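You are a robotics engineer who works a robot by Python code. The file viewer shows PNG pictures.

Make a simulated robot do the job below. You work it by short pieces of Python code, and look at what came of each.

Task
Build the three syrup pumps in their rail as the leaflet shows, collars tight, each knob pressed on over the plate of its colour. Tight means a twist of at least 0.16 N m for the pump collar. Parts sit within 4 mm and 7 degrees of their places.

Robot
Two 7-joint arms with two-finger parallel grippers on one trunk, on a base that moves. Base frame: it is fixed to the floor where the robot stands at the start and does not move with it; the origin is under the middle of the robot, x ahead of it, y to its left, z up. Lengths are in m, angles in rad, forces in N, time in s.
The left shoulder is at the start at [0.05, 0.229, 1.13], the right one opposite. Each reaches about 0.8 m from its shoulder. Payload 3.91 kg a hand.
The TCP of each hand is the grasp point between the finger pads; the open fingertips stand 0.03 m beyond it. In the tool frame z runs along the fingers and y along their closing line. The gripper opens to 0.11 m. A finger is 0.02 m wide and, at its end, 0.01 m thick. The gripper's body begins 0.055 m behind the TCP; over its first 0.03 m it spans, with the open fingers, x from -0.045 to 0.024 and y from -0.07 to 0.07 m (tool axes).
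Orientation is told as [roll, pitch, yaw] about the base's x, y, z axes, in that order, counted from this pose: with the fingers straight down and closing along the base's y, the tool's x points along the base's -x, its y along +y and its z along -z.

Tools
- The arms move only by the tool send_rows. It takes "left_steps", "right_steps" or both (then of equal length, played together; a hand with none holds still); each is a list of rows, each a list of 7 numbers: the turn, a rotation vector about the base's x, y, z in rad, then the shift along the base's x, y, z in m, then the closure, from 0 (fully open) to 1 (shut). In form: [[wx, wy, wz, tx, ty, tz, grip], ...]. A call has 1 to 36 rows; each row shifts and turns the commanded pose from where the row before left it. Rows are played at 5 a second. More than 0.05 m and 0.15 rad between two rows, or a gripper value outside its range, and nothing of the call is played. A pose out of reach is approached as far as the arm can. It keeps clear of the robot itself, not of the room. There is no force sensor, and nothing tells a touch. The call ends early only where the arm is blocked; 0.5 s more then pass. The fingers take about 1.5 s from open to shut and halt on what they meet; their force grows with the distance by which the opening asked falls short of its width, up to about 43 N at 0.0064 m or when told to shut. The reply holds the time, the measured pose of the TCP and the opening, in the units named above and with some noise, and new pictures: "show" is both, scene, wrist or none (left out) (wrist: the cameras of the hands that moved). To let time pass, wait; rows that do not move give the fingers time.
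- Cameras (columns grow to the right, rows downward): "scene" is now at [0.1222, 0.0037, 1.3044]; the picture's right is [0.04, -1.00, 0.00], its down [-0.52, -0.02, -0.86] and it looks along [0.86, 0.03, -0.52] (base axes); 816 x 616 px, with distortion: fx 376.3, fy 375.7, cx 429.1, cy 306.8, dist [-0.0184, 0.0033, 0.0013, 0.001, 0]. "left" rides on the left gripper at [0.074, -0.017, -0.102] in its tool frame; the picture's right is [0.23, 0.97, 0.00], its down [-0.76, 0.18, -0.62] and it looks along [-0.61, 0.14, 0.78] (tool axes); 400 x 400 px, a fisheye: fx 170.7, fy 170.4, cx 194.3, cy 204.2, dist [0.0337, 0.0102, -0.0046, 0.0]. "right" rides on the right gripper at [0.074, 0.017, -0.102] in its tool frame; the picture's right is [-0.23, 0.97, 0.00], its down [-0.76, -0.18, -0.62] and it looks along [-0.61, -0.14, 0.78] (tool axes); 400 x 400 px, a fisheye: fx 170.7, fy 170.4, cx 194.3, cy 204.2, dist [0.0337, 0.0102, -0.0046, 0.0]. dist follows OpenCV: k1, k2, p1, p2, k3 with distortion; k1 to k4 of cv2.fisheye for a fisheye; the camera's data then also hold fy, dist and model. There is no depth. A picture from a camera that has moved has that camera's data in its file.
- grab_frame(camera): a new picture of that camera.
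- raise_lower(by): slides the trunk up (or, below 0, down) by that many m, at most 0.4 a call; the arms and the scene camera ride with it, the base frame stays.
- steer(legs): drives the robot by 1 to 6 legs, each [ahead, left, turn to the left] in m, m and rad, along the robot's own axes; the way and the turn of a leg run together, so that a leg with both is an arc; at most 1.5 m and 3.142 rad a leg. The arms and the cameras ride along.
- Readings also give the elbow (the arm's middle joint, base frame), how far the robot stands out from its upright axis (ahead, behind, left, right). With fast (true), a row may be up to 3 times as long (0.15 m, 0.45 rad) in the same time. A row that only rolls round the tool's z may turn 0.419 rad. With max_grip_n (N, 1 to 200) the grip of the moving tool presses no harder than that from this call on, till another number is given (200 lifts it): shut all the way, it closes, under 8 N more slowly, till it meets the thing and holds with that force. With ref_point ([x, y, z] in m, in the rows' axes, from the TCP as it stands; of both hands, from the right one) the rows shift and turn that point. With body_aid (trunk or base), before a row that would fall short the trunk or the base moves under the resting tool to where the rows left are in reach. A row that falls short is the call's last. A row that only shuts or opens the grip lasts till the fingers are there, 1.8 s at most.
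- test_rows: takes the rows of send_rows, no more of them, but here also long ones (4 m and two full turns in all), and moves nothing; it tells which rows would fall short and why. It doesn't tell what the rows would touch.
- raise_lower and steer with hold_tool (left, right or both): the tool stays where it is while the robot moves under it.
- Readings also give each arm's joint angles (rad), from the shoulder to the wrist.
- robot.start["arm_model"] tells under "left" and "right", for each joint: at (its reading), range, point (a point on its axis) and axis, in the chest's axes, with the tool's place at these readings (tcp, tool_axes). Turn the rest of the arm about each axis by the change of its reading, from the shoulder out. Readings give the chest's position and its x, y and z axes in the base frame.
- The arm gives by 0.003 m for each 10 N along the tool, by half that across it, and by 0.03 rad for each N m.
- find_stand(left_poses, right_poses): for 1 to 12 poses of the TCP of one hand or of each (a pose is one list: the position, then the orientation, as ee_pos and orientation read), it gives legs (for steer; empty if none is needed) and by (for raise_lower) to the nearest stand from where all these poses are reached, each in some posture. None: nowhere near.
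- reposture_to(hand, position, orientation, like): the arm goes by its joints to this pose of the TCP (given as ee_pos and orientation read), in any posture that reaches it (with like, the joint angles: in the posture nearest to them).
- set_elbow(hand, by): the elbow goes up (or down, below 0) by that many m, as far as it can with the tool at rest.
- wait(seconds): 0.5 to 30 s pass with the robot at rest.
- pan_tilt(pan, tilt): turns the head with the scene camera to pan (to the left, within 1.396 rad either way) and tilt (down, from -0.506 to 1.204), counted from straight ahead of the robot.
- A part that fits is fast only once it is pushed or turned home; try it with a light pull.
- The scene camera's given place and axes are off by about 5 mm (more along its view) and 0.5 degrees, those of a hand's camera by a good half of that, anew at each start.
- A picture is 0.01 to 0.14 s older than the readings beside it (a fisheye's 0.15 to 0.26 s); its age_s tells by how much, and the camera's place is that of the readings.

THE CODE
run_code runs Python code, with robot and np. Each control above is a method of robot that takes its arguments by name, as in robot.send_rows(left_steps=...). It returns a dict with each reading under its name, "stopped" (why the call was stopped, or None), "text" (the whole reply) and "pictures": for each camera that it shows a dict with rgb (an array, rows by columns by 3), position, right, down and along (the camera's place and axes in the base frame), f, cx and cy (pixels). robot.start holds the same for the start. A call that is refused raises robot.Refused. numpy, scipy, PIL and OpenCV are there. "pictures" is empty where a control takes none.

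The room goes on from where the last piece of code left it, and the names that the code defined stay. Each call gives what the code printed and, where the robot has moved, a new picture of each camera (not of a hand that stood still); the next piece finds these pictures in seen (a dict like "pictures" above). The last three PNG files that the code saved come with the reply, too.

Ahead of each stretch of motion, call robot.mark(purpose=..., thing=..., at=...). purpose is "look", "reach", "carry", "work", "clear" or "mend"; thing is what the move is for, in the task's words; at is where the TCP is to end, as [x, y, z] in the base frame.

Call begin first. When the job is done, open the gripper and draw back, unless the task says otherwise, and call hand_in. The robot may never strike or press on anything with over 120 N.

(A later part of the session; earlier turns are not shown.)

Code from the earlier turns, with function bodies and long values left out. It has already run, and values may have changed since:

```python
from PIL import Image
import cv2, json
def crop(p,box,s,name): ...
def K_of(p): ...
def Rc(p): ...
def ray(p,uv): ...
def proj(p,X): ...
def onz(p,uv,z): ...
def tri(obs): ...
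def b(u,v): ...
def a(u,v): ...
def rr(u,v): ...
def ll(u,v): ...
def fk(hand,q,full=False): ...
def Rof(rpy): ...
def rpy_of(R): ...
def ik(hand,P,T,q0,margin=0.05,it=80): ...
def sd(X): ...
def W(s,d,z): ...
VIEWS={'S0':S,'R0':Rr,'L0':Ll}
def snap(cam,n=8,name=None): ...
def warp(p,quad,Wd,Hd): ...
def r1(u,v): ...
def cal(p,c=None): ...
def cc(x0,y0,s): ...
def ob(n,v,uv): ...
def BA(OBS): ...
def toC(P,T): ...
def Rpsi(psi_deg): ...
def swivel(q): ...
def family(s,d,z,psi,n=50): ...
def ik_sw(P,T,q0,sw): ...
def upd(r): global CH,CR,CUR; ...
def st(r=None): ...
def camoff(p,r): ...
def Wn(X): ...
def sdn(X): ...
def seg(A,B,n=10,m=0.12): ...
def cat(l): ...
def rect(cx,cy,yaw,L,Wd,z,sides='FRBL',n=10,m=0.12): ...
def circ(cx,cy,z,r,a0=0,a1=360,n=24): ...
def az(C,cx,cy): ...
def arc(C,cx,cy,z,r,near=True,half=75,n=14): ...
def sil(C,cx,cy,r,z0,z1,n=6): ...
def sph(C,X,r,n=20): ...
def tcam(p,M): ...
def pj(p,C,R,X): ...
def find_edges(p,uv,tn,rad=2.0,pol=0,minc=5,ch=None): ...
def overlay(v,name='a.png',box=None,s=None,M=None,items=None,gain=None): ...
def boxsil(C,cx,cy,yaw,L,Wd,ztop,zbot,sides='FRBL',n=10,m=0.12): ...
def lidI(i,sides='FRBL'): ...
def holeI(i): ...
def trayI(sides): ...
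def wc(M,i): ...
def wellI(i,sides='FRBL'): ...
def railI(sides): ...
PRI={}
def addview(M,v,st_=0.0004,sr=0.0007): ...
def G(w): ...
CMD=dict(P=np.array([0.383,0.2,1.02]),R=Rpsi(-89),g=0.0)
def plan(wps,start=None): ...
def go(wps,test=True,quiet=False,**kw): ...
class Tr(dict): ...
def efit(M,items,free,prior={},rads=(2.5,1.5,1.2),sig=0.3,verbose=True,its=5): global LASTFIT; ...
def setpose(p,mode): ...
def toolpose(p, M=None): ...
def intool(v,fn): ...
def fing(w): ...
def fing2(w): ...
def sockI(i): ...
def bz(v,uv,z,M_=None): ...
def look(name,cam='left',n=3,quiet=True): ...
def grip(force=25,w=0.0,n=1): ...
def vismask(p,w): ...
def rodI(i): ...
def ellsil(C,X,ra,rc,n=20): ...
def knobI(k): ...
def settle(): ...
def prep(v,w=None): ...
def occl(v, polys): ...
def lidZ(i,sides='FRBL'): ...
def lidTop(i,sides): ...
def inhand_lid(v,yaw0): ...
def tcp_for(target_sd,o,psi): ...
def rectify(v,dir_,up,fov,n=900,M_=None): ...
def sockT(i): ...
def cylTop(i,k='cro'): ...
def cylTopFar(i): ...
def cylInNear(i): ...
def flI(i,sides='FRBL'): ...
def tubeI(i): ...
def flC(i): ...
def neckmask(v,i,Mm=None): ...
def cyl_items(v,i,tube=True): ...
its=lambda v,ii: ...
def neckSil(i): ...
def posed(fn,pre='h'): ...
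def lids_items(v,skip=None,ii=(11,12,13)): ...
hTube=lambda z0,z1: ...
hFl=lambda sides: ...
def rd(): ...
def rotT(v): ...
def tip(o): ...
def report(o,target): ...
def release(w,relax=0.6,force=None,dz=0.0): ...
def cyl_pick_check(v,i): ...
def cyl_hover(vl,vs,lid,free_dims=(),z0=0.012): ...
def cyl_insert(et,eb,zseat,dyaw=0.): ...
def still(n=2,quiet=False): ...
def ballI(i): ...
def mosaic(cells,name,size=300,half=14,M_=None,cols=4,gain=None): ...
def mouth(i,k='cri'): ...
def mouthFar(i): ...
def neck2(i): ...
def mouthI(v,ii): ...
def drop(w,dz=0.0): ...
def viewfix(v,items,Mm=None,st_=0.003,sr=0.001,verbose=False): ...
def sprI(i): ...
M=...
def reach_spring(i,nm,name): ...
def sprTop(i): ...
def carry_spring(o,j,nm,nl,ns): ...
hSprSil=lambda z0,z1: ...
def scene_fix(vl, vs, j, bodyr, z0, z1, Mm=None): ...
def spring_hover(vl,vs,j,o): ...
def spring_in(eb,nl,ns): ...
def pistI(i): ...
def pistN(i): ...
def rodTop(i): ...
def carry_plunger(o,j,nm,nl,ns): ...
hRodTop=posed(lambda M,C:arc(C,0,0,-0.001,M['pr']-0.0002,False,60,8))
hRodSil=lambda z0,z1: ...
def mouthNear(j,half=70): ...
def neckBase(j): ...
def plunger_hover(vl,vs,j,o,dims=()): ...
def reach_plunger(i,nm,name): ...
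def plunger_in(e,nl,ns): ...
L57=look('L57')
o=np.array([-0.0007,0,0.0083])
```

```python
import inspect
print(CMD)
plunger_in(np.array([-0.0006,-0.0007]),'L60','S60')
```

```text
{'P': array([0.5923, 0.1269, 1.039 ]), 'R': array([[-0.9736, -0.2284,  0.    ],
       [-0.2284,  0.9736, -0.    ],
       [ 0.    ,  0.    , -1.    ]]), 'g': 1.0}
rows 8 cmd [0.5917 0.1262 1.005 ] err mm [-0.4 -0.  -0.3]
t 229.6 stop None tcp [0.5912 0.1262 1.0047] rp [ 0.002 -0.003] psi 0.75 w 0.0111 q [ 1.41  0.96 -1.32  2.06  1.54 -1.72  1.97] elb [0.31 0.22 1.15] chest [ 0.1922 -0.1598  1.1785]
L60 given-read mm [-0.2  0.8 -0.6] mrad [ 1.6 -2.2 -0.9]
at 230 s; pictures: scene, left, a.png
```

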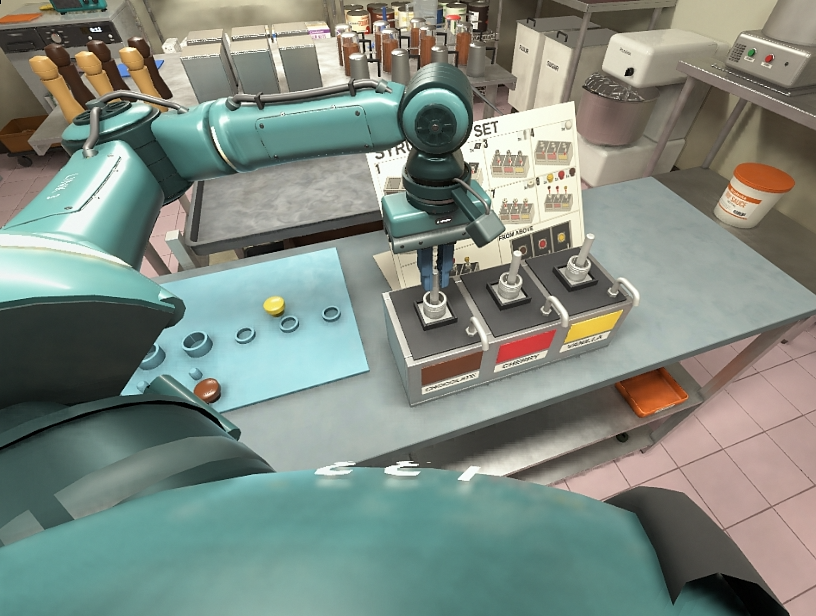

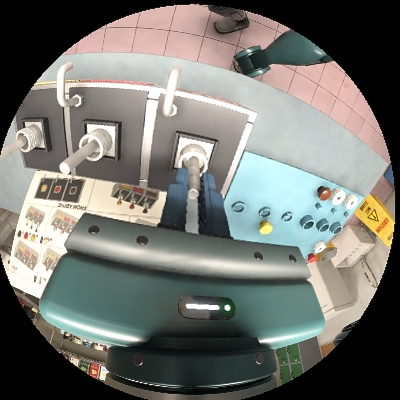

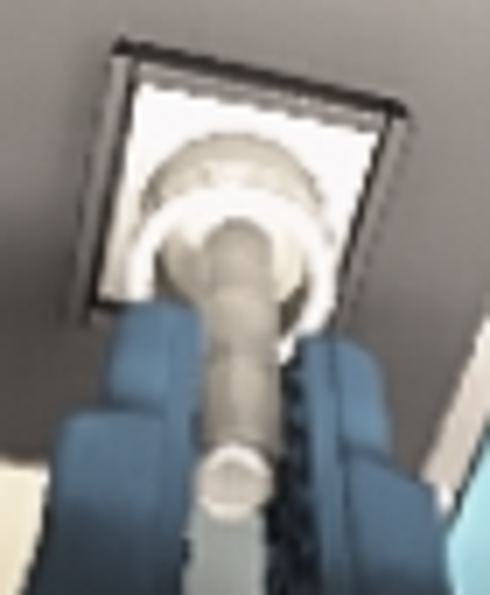

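```python
robot.mark(purpose='clear',thing='plunger 3',at=W(0.5917,0.1262,1.06).tolist())
r=drop(0.03)
look('L61'); prep('L61'); crop(VIEWS['L61'],(160,125,230,210),7,'a.png')
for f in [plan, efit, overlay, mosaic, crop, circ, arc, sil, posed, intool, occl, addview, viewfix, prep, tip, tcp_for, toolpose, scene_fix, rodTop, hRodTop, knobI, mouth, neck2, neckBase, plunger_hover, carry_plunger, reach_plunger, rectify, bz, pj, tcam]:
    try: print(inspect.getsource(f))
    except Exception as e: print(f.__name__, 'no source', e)
```

```text
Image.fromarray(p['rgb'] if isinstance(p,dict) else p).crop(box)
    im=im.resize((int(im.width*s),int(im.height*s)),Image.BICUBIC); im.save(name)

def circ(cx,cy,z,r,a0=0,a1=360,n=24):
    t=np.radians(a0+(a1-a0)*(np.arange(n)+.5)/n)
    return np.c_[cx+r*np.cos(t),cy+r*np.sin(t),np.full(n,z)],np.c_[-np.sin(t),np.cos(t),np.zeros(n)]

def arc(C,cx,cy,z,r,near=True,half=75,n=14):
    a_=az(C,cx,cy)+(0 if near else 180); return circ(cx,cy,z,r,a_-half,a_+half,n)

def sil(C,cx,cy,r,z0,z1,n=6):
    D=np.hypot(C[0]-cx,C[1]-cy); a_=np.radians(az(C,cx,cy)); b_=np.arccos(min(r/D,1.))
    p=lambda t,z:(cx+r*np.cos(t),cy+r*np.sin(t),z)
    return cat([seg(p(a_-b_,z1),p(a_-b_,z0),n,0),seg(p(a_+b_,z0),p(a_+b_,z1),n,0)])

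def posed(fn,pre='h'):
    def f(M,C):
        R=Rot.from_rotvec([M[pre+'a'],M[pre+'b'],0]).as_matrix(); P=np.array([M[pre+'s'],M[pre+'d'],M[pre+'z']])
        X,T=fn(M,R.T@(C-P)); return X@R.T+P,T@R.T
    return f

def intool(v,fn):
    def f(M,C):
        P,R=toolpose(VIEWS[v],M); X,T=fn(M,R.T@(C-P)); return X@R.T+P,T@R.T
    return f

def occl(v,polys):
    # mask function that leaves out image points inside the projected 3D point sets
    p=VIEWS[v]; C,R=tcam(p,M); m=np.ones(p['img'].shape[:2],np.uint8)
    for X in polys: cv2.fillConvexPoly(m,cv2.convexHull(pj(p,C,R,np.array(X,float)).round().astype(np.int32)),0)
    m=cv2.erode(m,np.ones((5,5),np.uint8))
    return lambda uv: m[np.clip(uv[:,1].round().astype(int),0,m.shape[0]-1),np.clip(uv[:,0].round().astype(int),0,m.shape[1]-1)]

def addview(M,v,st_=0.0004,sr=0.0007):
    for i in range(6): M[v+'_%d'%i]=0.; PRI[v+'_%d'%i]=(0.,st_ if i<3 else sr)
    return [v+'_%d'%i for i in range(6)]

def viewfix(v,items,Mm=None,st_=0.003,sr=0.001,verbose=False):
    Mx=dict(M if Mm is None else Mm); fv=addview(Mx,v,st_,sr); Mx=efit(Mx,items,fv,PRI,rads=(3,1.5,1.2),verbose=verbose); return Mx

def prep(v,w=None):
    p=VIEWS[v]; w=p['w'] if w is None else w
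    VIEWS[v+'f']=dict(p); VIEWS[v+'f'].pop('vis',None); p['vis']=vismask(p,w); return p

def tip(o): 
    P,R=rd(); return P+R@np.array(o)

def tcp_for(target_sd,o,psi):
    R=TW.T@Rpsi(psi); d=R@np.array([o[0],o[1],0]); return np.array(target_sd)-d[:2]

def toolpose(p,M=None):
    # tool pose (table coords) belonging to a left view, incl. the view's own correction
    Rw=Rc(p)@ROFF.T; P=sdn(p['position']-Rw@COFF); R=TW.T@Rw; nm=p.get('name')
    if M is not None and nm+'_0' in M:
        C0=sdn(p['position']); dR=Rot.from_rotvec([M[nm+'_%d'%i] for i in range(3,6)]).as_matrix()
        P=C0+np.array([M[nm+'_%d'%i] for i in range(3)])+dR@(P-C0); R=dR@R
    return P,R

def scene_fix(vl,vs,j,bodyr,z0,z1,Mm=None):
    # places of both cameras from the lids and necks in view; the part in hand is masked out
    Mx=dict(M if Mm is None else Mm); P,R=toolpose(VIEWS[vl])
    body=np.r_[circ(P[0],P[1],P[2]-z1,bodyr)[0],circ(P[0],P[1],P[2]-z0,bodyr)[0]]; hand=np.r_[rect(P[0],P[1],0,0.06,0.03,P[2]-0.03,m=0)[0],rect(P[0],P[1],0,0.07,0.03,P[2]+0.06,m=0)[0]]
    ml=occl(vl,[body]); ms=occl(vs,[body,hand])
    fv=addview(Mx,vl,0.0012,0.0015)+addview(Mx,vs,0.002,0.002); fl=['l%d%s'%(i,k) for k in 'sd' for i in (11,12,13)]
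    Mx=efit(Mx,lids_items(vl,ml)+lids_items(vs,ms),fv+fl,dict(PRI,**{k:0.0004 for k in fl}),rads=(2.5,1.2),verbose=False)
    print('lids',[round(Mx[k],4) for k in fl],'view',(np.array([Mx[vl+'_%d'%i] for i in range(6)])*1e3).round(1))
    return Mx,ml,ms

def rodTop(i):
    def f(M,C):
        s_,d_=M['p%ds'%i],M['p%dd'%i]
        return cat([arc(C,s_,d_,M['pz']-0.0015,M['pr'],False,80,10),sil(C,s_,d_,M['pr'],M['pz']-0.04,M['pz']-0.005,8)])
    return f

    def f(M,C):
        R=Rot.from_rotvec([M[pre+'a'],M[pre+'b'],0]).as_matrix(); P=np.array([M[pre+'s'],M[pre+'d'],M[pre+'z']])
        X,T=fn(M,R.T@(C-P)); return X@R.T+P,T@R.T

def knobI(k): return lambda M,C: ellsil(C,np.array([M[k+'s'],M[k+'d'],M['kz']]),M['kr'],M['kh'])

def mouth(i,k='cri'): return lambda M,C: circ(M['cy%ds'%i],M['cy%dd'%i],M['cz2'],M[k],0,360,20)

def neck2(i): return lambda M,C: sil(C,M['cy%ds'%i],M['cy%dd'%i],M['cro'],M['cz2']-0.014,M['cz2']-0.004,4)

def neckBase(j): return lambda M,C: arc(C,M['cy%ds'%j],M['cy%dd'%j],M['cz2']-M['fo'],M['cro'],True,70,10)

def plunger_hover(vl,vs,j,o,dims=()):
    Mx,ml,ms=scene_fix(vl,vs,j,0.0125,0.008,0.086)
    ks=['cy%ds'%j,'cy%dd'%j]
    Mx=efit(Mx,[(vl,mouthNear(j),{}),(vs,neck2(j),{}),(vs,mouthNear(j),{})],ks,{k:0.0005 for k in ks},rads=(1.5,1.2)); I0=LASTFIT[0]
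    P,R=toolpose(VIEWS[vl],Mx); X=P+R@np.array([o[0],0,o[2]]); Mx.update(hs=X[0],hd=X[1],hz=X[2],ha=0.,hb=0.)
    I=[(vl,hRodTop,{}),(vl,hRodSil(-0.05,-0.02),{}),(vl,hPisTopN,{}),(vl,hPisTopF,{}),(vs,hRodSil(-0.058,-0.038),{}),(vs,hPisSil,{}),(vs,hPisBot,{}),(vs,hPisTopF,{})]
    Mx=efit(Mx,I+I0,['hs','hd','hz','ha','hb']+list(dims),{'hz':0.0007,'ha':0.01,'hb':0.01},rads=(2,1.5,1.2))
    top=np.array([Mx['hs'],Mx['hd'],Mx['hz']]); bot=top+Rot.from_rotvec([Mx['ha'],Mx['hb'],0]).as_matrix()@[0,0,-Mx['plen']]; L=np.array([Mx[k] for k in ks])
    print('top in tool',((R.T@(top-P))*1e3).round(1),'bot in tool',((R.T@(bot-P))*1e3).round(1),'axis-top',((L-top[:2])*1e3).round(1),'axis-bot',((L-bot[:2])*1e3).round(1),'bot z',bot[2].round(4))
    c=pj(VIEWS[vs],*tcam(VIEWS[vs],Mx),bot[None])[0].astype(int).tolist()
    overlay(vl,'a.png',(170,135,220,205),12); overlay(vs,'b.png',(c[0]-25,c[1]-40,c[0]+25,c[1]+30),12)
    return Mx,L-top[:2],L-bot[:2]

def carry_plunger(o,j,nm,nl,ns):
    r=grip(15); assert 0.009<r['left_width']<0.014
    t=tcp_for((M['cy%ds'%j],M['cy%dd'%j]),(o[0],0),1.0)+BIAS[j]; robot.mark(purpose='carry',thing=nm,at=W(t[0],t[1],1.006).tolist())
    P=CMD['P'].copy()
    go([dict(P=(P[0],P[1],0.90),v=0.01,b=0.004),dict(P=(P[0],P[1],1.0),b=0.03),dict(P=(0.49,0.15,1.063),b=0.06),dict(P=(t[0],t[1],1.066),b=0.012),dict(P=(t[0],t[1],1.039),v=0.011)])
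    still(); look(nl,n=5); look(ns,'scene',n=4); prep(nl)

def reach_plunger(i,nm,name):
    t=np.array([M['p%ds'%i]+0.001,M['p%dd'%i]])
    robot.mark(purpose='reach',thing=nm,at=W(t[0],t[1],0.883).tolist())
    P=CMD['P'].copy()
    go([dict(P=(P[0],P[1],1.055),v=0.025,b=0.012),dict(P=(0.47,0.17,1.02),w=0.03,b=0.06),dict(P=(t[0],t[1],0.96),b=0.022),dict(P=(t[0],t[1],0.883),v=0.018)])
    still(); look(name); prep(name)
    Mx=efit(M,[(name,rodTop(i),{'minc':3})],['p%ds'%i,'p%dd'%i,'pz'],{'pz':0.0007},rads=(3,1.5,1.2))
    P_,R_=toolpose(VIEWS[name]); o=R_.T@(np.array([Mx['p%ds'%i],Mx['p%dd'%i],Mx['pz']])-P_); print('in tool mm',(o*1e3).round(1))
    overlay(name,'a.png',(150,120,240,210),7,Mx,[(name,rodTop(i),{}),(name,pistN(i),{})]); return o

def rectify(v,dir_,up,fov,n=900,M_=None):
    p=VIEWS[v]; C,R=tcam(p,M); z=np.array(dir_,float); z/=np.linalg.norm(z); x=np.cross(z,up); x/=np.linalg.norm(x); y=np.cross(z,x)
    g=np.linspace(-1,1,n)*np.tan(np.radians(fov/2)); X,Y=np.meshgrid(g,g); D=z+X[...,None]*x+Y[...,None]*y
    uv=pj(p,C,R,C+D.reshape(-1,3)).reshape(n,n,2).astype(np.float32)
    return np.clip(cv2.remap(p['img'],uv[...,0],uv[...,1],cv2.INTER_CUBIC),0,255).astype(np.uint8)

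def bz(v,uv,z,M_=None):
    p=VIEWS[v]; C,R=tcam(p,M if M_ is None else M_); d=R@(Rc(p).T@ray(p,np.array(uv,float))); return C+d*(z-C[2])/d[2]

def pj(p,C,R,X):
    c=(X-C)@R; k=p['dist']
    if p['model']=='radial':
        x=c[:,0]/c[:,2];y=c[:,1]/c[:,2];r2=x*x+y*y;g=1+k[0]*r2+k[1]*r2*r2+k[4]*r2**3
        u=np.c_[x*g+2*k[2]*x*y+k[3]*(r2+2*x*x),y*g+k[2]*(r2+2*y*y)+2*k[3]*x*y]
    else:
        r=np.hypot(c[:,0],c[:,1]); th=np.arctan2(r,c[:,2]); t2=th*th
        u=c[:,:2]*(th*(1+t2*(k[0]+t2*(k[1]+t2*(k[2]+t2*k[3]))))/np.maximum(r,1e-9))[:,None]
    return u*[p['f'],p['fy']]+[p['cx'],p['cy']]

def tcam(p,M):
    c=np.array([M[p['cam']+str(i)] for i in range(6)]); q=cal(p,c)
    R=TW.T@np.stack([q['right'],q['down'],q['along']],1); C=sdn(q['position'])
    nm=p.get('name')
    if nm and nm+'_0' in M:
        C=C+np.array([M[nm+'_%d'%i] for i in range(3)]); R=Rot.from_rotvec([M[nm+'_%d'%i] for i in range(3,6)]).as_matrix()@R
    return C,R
at 231 s; pictures: scene, left, a.png
```

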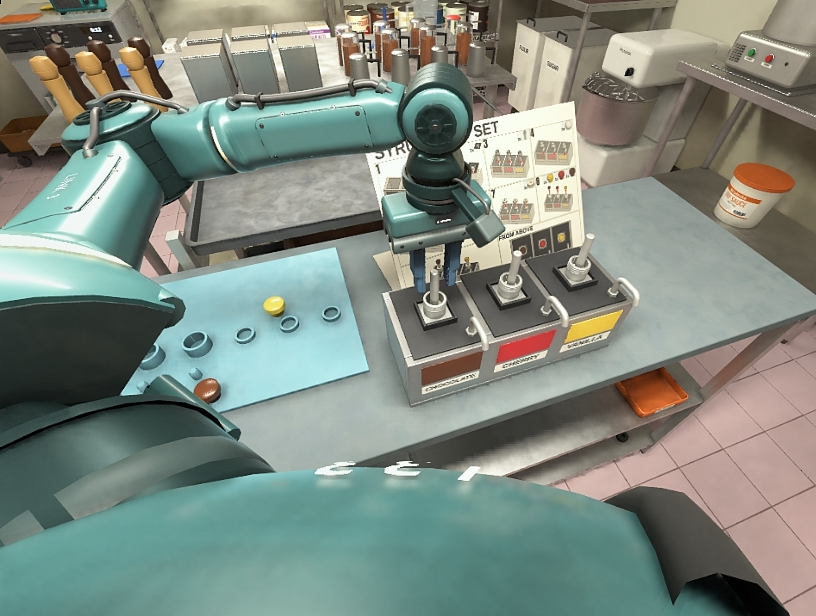

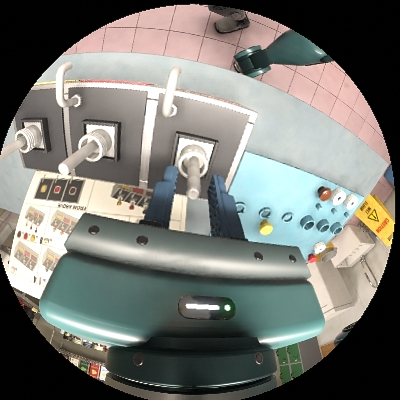

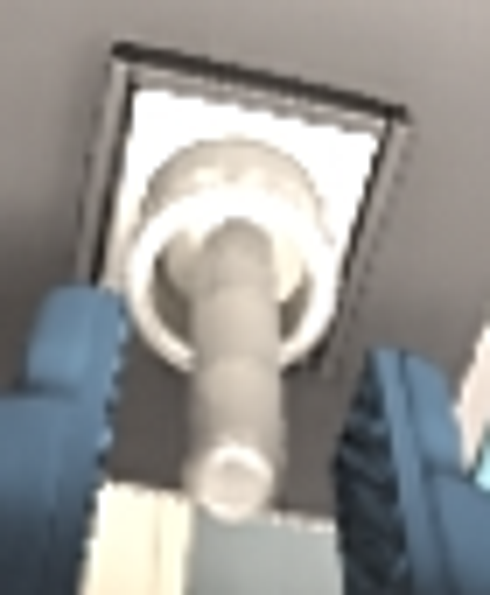

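```python
def closeups(names,X,file,half=0.035,size=300,cols=4,gain=None):
    im=Image.new('RGB',(size*cols,size*int(np.ceil(len(names)/cols))))
    for k,v in enumerate(names):
        C,R=tcam(VIEWS[v],M); d=np.array(X)-C; fov=2*np.degrees(np.arctan(half/np.linalg.norm(d)))
        a=rectify(v,d,(0,0,1),fov,size)
        if gain: a=(255*(a/255)**gain).astype(np.uint8)
        a=a.copy(); cv2.putText(a,'%s %.0fmm el%.0f'%(v,np.linalg.norm(d)*1e3,np.degrees(np.arcsin(-d[2]/np.linalg.norm(d)))),(4,16),0,0.5,(255,0,0),2)
        im.paste(Image.fromarray(a),((k%cols)*size,(k//cols)*size))
    im.save(file)
def best(X,n=8):
    L=[]
    for v,p in VIEWS.items():
        if p.get('cam')!='left' or v.endswith('f'): continue
        C,R=tcam(p,M); uv=pj(p,C,R,np.array([X]))[0]
        if np.hypot(uv[0]-194,uv[1]-204)<175 and uv[1]<215: L.append((np.linalg.norm(np.array(X)-C),v))
    return [v for _,v in sorted(L)[:n]]
X=(0.1765,0.162,0.808); closeups(best(X,12),X,'a.png',gain=2)
X=(0.101,0.1605,0.808); closeups(best(X,8),X,'b.png',gain=2)
print([v for v in VIEWS if not v.endswith('f')])
```

```text
['S0', 'R0', 'L0', 'S1', 'L1', 'R1', 'S2', 'L2', 'R2', 'L3', 'S3', 'L4', 'S4', 'L5', 'L6', 'S6', 'L7', 'S7', 'L8', 'S8', 'L9', 'S9', 'L10', 'L11', 'S11', 'L12', 'S12', 'L13', 'S13', 'L14', 'L15', 'L16', 'S16', 'L17', 'S17', 'L18', 'S18', 'L19', 'L20', 'S20', 'L21', 'S21', 'L22', 'S22', 'L23', 'S23', 'L24', 'S24', 'L25', 'S25', 'L26', 'S26', 'L27', 'S27', 'L28', 'S28', 'L29', 'S29', 'L30', 'S30', 'L31', 'S31', 'L32', 'L33', 'L34', 'S34', 'L35', 'L36', 'L37', 'S37', 'L38', 'L39', 'S39', 'L40', 'S40', 'L41', 'S41', 'L42', 'L43', 'S43', 'L44', 'S44', 'L45', 'L46', 'L47', 'S47', 'L48', 'S48', 'L49', 'L50', 'L51', 'S51', 'L52', 'S52', 'L53', 'S53', 'L54', 'L55', 'S55', 'L56', 'S56', 'L57',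 'L58', 'L59', 'S59', 'L60', 'S60', 'L61']
at 231 s; pictures: a.png, b.png
```

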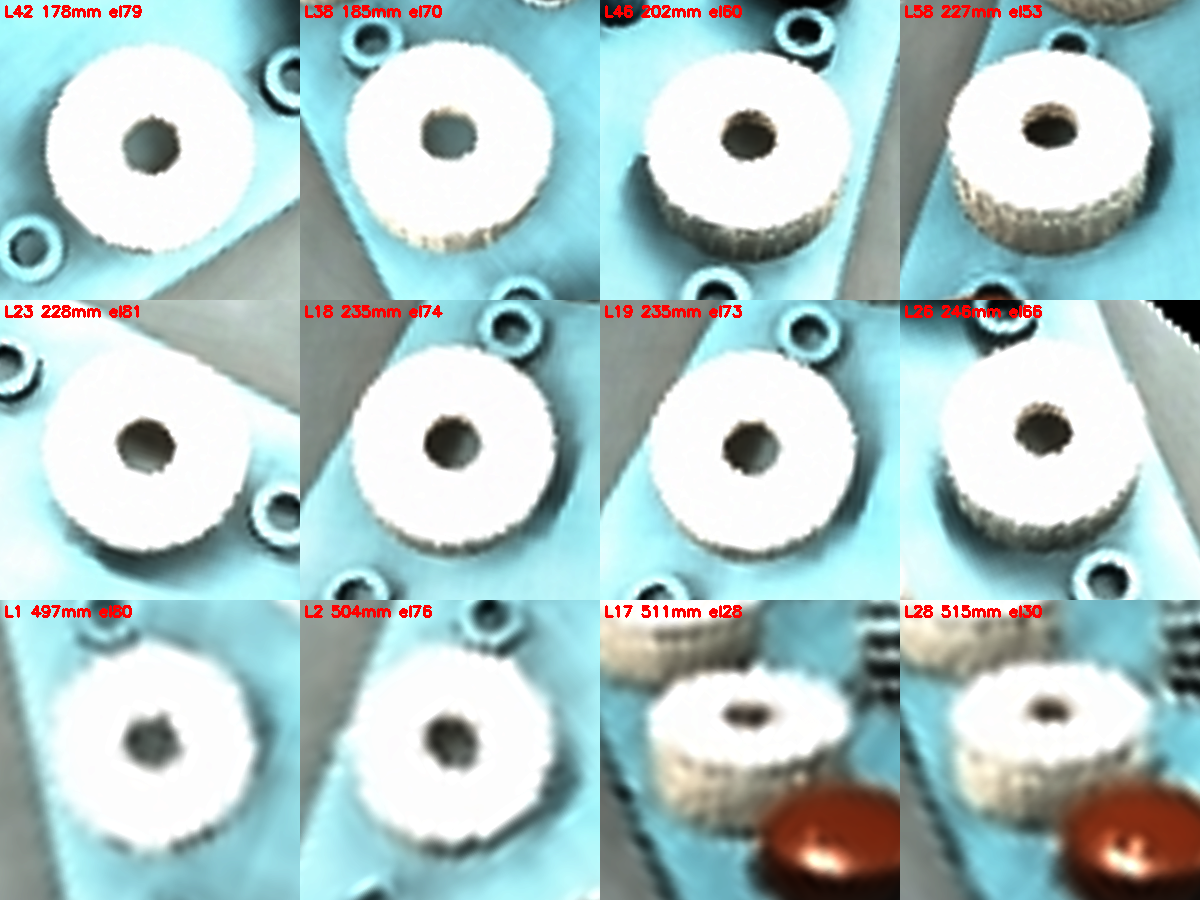

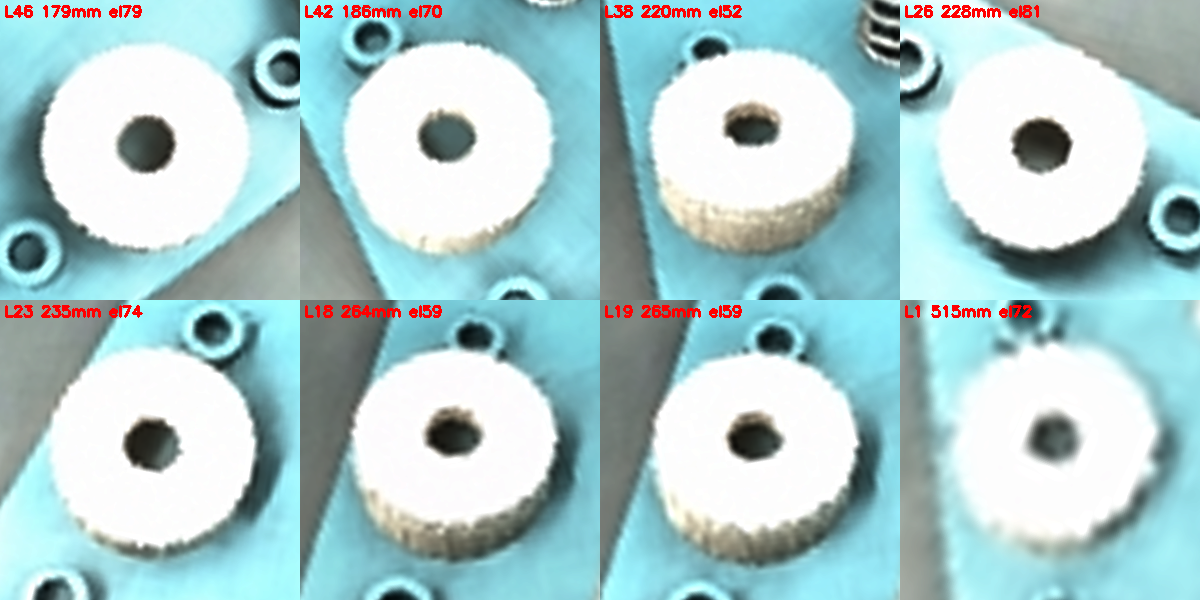

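```python
M.update(coz=0.816,cor=0.023,coh=0.0065,cob=0.7963)
def colTop(i): return lambda M,C: circ(M['c%ds'%i],M['c%dd'%i],M['coz'],M['cor'],0,360,28)
def colHole(i): return lambda M,C: circ(M['c%ds'%i],M['c%dd'%i],M['coz'],M['coh'],0,360,12)
def colBot(i): return lambda M,C: arc(C,M['c%ds'%i],M['c%dd'%i],M['cob'],M['cor'],True,55,10)
I=[]
for v in ['L42','L38','L46','L58','L23','L18','L26']:
    I+=[(v,colTop(2),{}),(v,colHole(2),{})]
    if v in('L46','L58','L26'): I+=[(v,colBot(2),{})]
for v in ['L46','L42','L38','L26','L23','L18']:
    I+=[(v,colTop(1),{}),(v,colHole(1),{})]
    if v in('L38','L18'): I+=[(v,colBot(1),{})]
Mx=dict(M); fv=[]
for v in set(i[0] for i in I): fv+=addview(Mx,v,0.0006,0.0015)
Mx=efit(Mx,I,['c1s','c1d','c2s','c2d','coz','cor','coh','cob']+fv,PRI,rads=(3,2,1.3))
for k in ['c1s','c1d','c2s','c2d','coz','cor','coh','cob']: M[k]=Mx[k]
mosaic([(v,lambda M,C:cat([colTop(2)(M,C),colHole(2)(M,C),colBot(2)(M,C)])) for v in ['L42','L38','L46','L58','L23','L18','L26','L17']],'a.png',half=28,M_=Mx,gain=2)
X=(0.0575,0.368,0.808); closeups(best(X,4)+['L13','L14','L26','L46'],X,'b.png',gain=2)
# leaflet
for v in ['S0','S1','S2','S3','S4','S6']:
    print(v, tcam(VIEWS[v],M)[0].round(3))
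```

```text
c1s=0.1007(0.3) c1d=0.1611(0.3) c2s=0.1764(0.3) c2d=0.1623(0.3) coz=0.8157(0.6) cor=0.0234(0.1) coh=0.0062(0.0) cob=0.7972(0.7)
cost 137.8 med px {'L42': (0.18, 77), 'L38': (0.21, 87), 'L46': (0.15, 88), 'L58': (0.19, 48), 'L23': (0.16, 74), 'L18': (0.13, 89), 'L26': (0.15, 82)}
   L42 [ 0.   0.8 -0.8  0.5 -0.6 -0.2]
   L38 [ 0.6  0.1 -0.1 -0.2 -1.1  1.3]
   L46 [ 0.3 -0.   0.5 -0.2 -0.3  0.1]
   L58 [ 0.3  0.3 -0.6  0.3 -0.9 -0.2]
   L23 [ 0.3 -0.2  0.7 -0.3 -0.3 -1. ]
   L18 [-1.1 -0.6 -0.4 -0.8  0.3 -1.1]
   L26 [-0.4 -0.5  0.7 -0.6  0.4  0.5]
S0 [ 0.255 -0.33   1.304]
S1 [ 0.488 -0.28   1.345]
S2 [ 0.477 -0.202  1.319]
S3 [ 0.477 -0.202  1.319]
S4 [ 0.477 -0.202  1.319]
S6 [ 0.477 -0.203  1.319]
at 231 s; pictures: a.png, b.png
```

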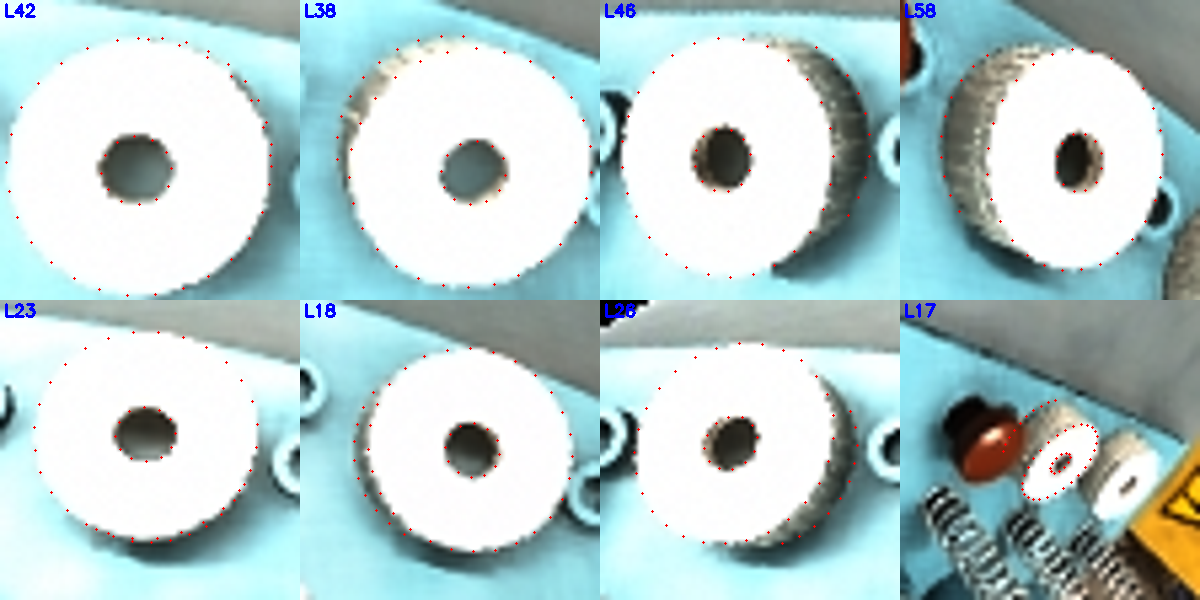

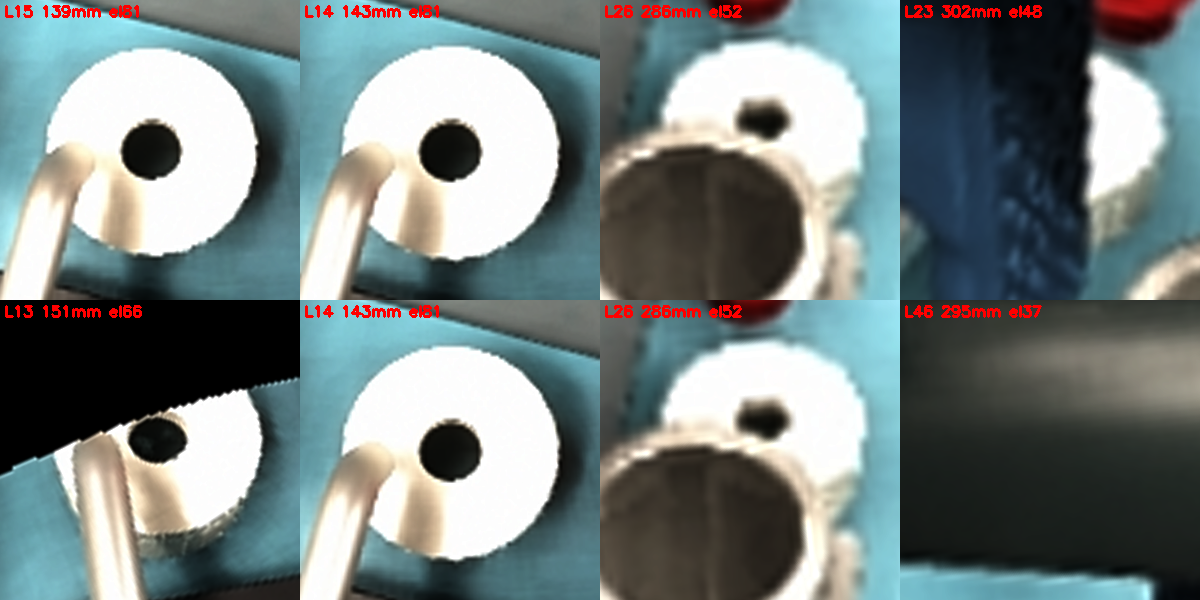

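```python
X=(0.72,0.33,0.95)
L=[]
for v,p in VIEWS.items():
    if v.endswith('f') or v[0]=='R': continue
    C,R=tcam(p,M); uv=pj(p,C,R,np.array([X]))[0]; L.append((v,round(np.linalg.norm(np.array(X)-C)/p['f']*1e3,2),uv.round().tolist()))
print(sorted(L,key=lambda x:x[1])[:30])
for v in ['S3','S4']: pass
a=rectify('S4',np.array(X)-tcam(VIEWS['S4'],M)[0],(0,0,1),36,1100); Image.fromarray(a).save('a.png')
a=rectify('S60',np.array((0.83,0.33,0.95))-tcam(VIEWS['S60'],M)[0],(0,0,1),22,900); Image.fromarray(a).save('b.png')
```

```text
[('L12', np.float64(1.51), [344.0, 240.0]), ('L11', np.float64(1.56), [337.0, 230.0]), ('L29', np.float64(1.71), [-89.0, 234.0]), ('L50', np.float64(1.72), [-47.0, 227.0]), ('L25', np.float64(1.77), [156.0, 288.0]), ('L33', np.float64(1.81), [157.0, 277.0]), ('L44', np.float64(1.81), [158.0, 278.0]), ('L45', np.float64(1.81), [158.0, 278.0]), ('L34', np.float64(1.82), [158.0, 279.0]), ('S11', np.float64(1.83), [468.0, 195.0]), ('S12', np.float64(1.83), [468.0, 195.0]), ('S13', np.float64(1.83), [468.0, 195.0]), ('S24', np.float64(1.83), [468.0, 195.0]), ('S27', np.float64(1.83), [468.0, 194.0]), ('S28', np.float64(1.83), [468.0, 194.0]), ('S30', np.float64(1.83), [468.0, 195.0]), ('S31', np.float64(1.83), [468.0, 195.0]), ('S34', np.float64(1.83), [468.0, 195.0]), ('S37', np.float64(1.83), [468.0, 195.0]), ('S39', np.float64(1.83), [468.0, 193.0]), ('S40', np.float64(1.83), [468.0, 193.0]), ('S2', np.float64(1.84), [468.0, 197.0]), ('S3', np.float64(1.84), [468.0, 196.0]), ('S4', np.float64(1.84), [468.0, 196.0]), ('S6', np.float64(1.84), [467.0, 197.0]), ('S7', np.float64(1.84), [467.0, 198.0]), ('S8', np.float64(1.84), [467.0, 198.0]), ('S9', np.float64(1.84), [467.0, 197.0]), ('S16', np.float64(1.84), [468.0, 196.0]), ('S17', np.float64(1.84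), [468.0, 196.0])]
at 231 s; pictures: a.png, b.png
```

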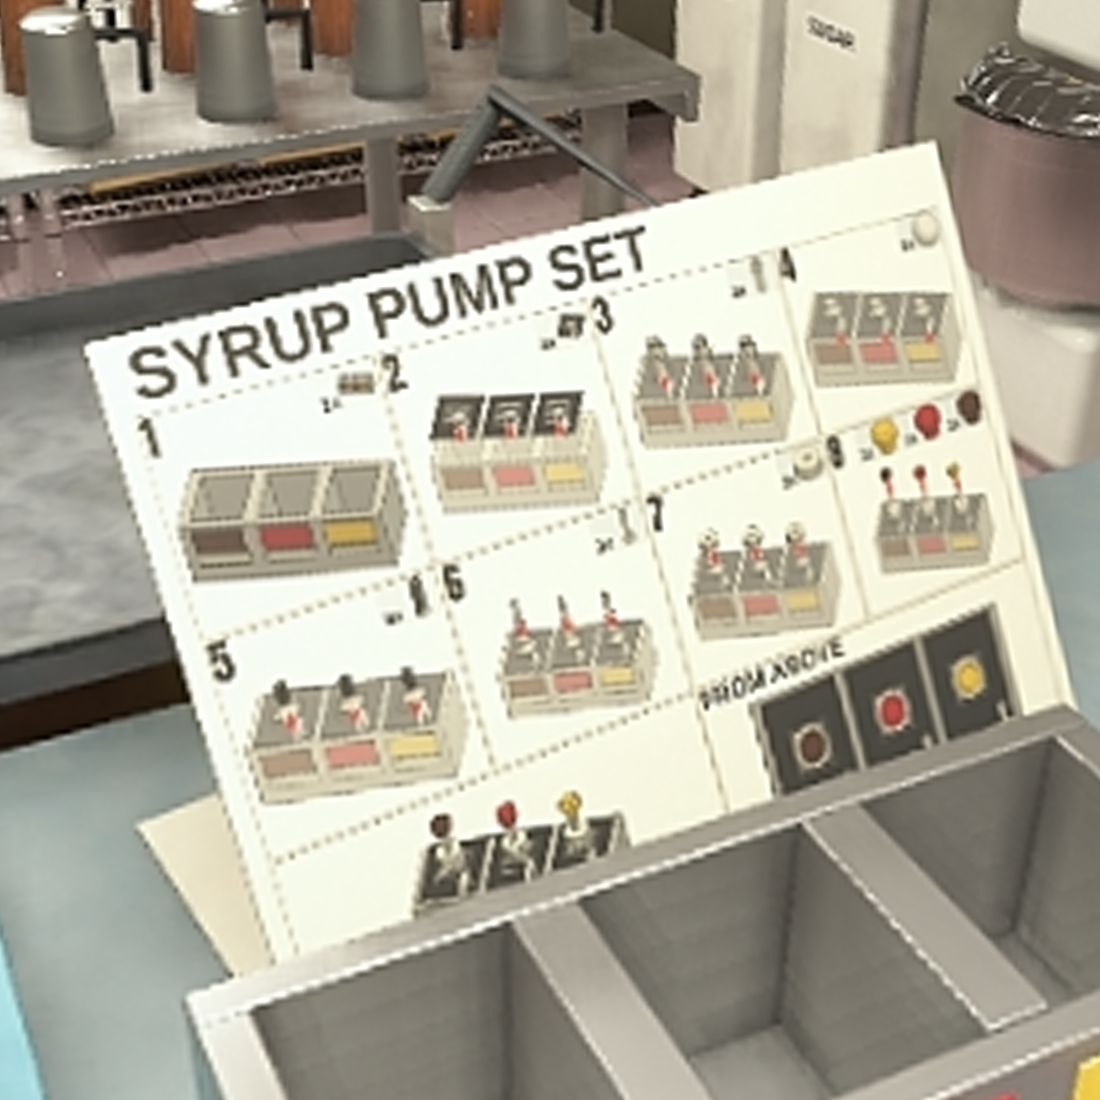

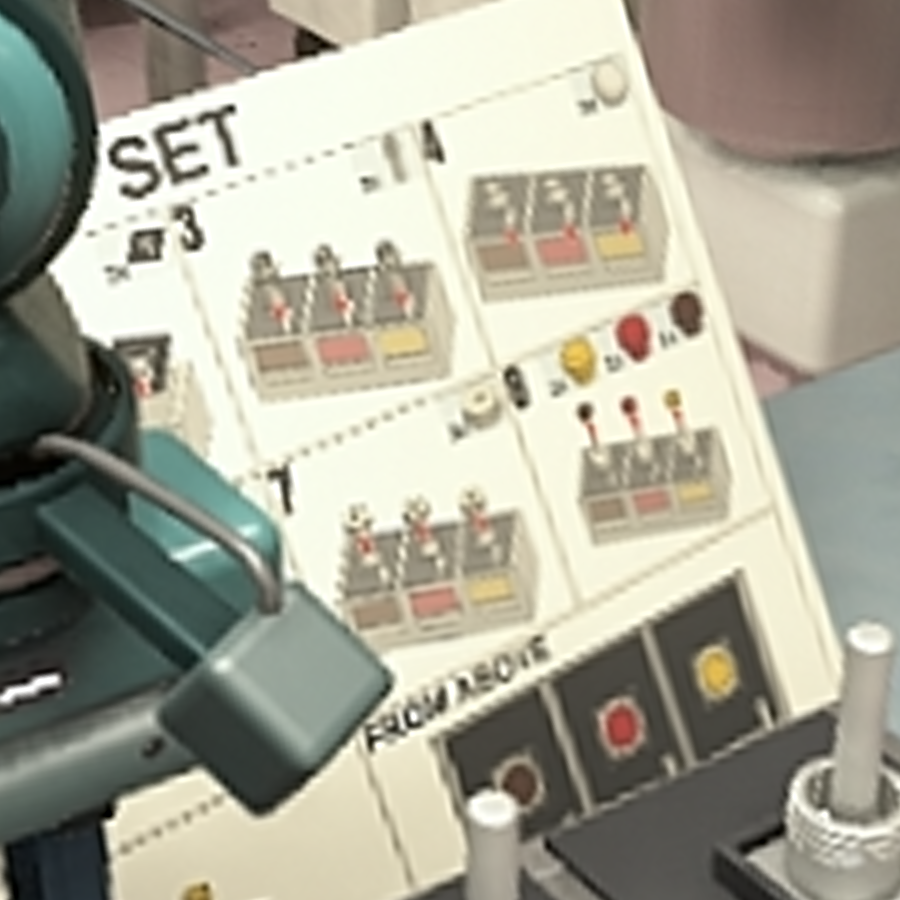

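```python
def stack(names,X,half,size,Mm=None):
    A=[]
    for v in names:
        C,R=tcam(VIEWS[v],M); d=np.array(X)-C; fov=2*np.degrees(np.arctan(half/np.linalg.norm(d)))
        A.append(rectify(v,d,(0,0,1),fov,size).astype(np.float32))
    ref=cv2.cvtColor(A[0],cv2.COLOR_RGB2GRAY); out=[A[0]]
    for a in A[1:]:
        Wm=np.eye(2,3,dtype=np.float32)
        try:
            cc,Wm=cv2.findTransformECC(ref,cv2.cvtColor(a,cv2.COLOR_RGB2GRAY),Wm,cv2.MOTION_TRANSLATION,(3,50,1e-5),None,5)
            if cc>0.95: out.append(cv2.warpAffine(a,Wm,(size,size),flags=cv2.INTER_CUBIC|cv2.WARP_INVERSE_MAP,borderMode=cv2.BORDER_REPLICATE))
        except cv2.error: pass
    print(len(out)); return np.mean(out,0)
a=stack(['S44','S43','S47','S48','S41','S40'],(0.8236,0.1291,0.937),0.03,600)
b=stack(['S41','S40','S39','S37','S43','S44','S34','S31'],(0.5916,0.1266,0.937),0.03,600)
im=np.concatenate([a,b],1); im=im+1.5*(im-cv2.GaussianBlur(im,(0,0),12))
Image.fromarray(np.clip(im,0,255).astype(np.uint8)).save('a.png')
X=(0.708,0.1277,0.937); closeups(['L61','L60','L51','L53','L47','L48','L37','L39'],X,'b.png',half=0.03,gain=2)
X=(0.1398,0.2708,0.906); closeups(['L18','L19','L23','L14'],X,'c.png',half=0.03,gain=2)
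```

```text
4
7
at 231 s; pictures: a.png, b.png, c.png
```

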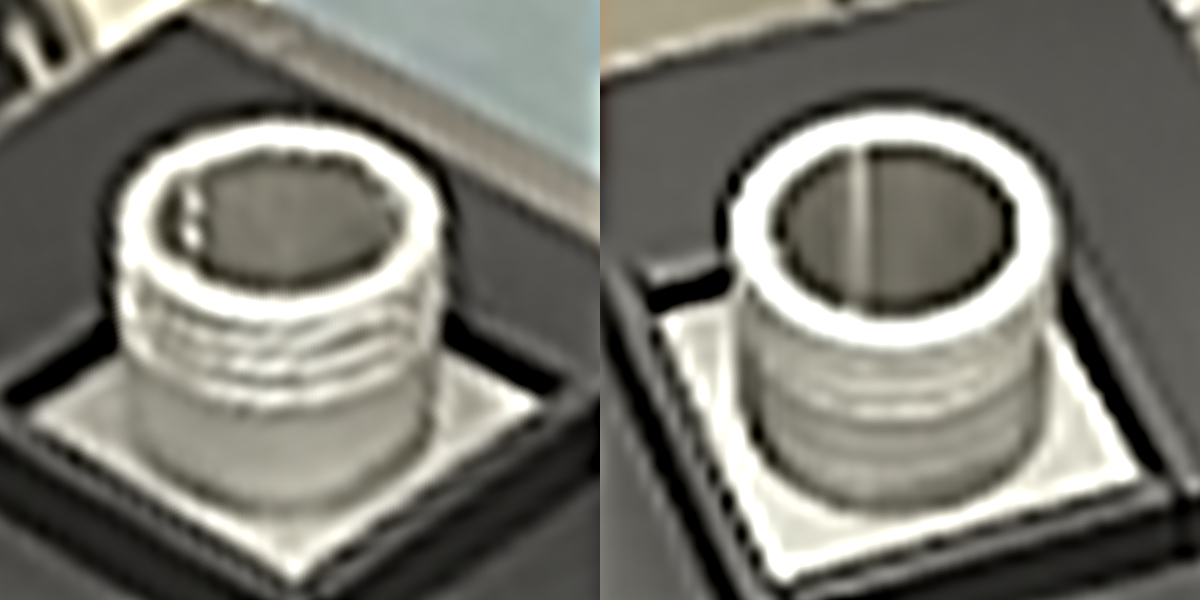

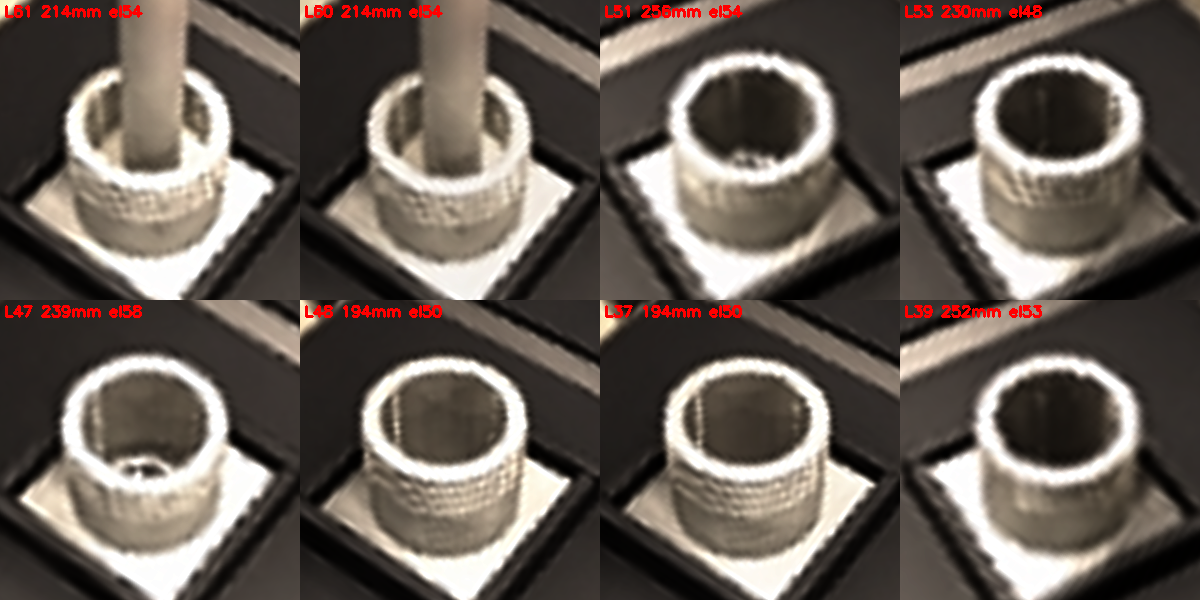

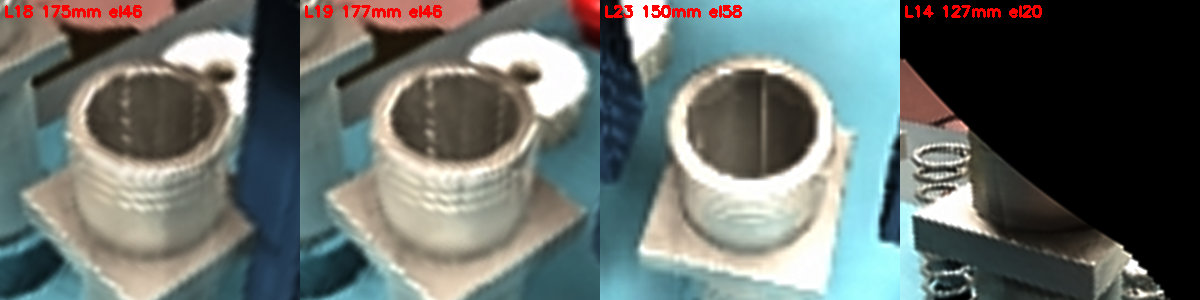

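```python
look('S61','scene',n=5)
for j,(s_,d_) in {11:(0.5916,0.1266),12:(0.708,0.1277),13:(0.8236,0.1291)}.items(): M['p%ds'%j]=s_; M['p%dd'%j]=d_
M['rtz']=0.9975
def rodT(j):
    def f(M,C):
        s_,d_=M['p%ds'%j],M['p%dd'%j]
        return cat([arc(C,s_,d_,M['rtz']-0.0012,M['pr'],False,80,10),sil(C,s_,d_,M['pr'],M['rtz']-0.02,M['rtz']-0.004,5)])
    return f
Mx=dict(M); fv=addview(Mx,'L61',0.0012,0.0015)+addview(Mx,'S61',0.002,0.002)
I=lids_items('L61',lambda uv:np.ones(len(uv)))+lids_items('S61',lambda uv:np.ones(len(uv)))
Mx=efit(Mx,I,fv,PRI,rads=(2.5,1.2))
I=[(v,rodT(j),{}) for v in('L61','S61') for j in (11,12,13) if (v,j)!=('L61',13)]+[(v,f(j),{}) for v in ('L61','S61') for j in (11,12,13) for f in (neck2,mouthNear)]
ks=['p%d%s'%(j,k) for j in (11,12,13) for k in 'sd']+['rtz']+['cy%d%s'%(j,k) for j in (11,12,13) for k in 'sd']
Mx=efit(Mx,I,ks,{k:0.002 for k in ks},rads=(2.5,1.2))
overlay('L61','a.png',(0,50,260,215),4); overlay('S61','b.png',(400,220,650,380),4)
M61=Mx
print('spout base',bz('L61',(170,110),0.918,Mx),bz('L61',(76,100),0.918,Mx))
for tz in (0,-0.0002,-0.00005):
    try: print(tz,robot.test_rows(left_steps=[[0,0,-0.4,0,0,tz,0.5]]*3)['text'])
    except Exception as e: print(tz,e)
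```

```text
cost 45.3 med px {'L61': (0.18, 94), 'S61': (0.08, 110)}
   L61 [-0.1  0.1  1.  -1.7  1.2 -1. ]
   S61 [-0.3 -1.   0.7 -0.3  1.3 -2.2]
p11s=0.5904(0.1) p11d=0.1263(0.2) p12s=0.7079(0.3) p12d=0.1268(0.2) p13s=0.8226(0.4) p13d=0.1289(0.3) rtz=0.9979(0.3) cy11s=0.5911(0.1) cy11d=0.1263(0.2) cy12s=0.7075(0.1) cy12d=0.1277(0.1) cy13s=0.8224(0.2) cy13d=0.1290(0.1)
cost 61.7 med px {'L61': (0.18, 80), 'S61': (0.15, 109)}
a.png (0, 50, 260, 215) 4
b.png (400, 220, 650, 380) 4
spout base [0.6282 0.0793 0.918 ] [0.744  0.0801 0.918 ]
0 every row is in reach
-0.0002 every row is in reach
-5e-05 every row is in reach
at 231 s; pictures: scene, a.png, b.png
```

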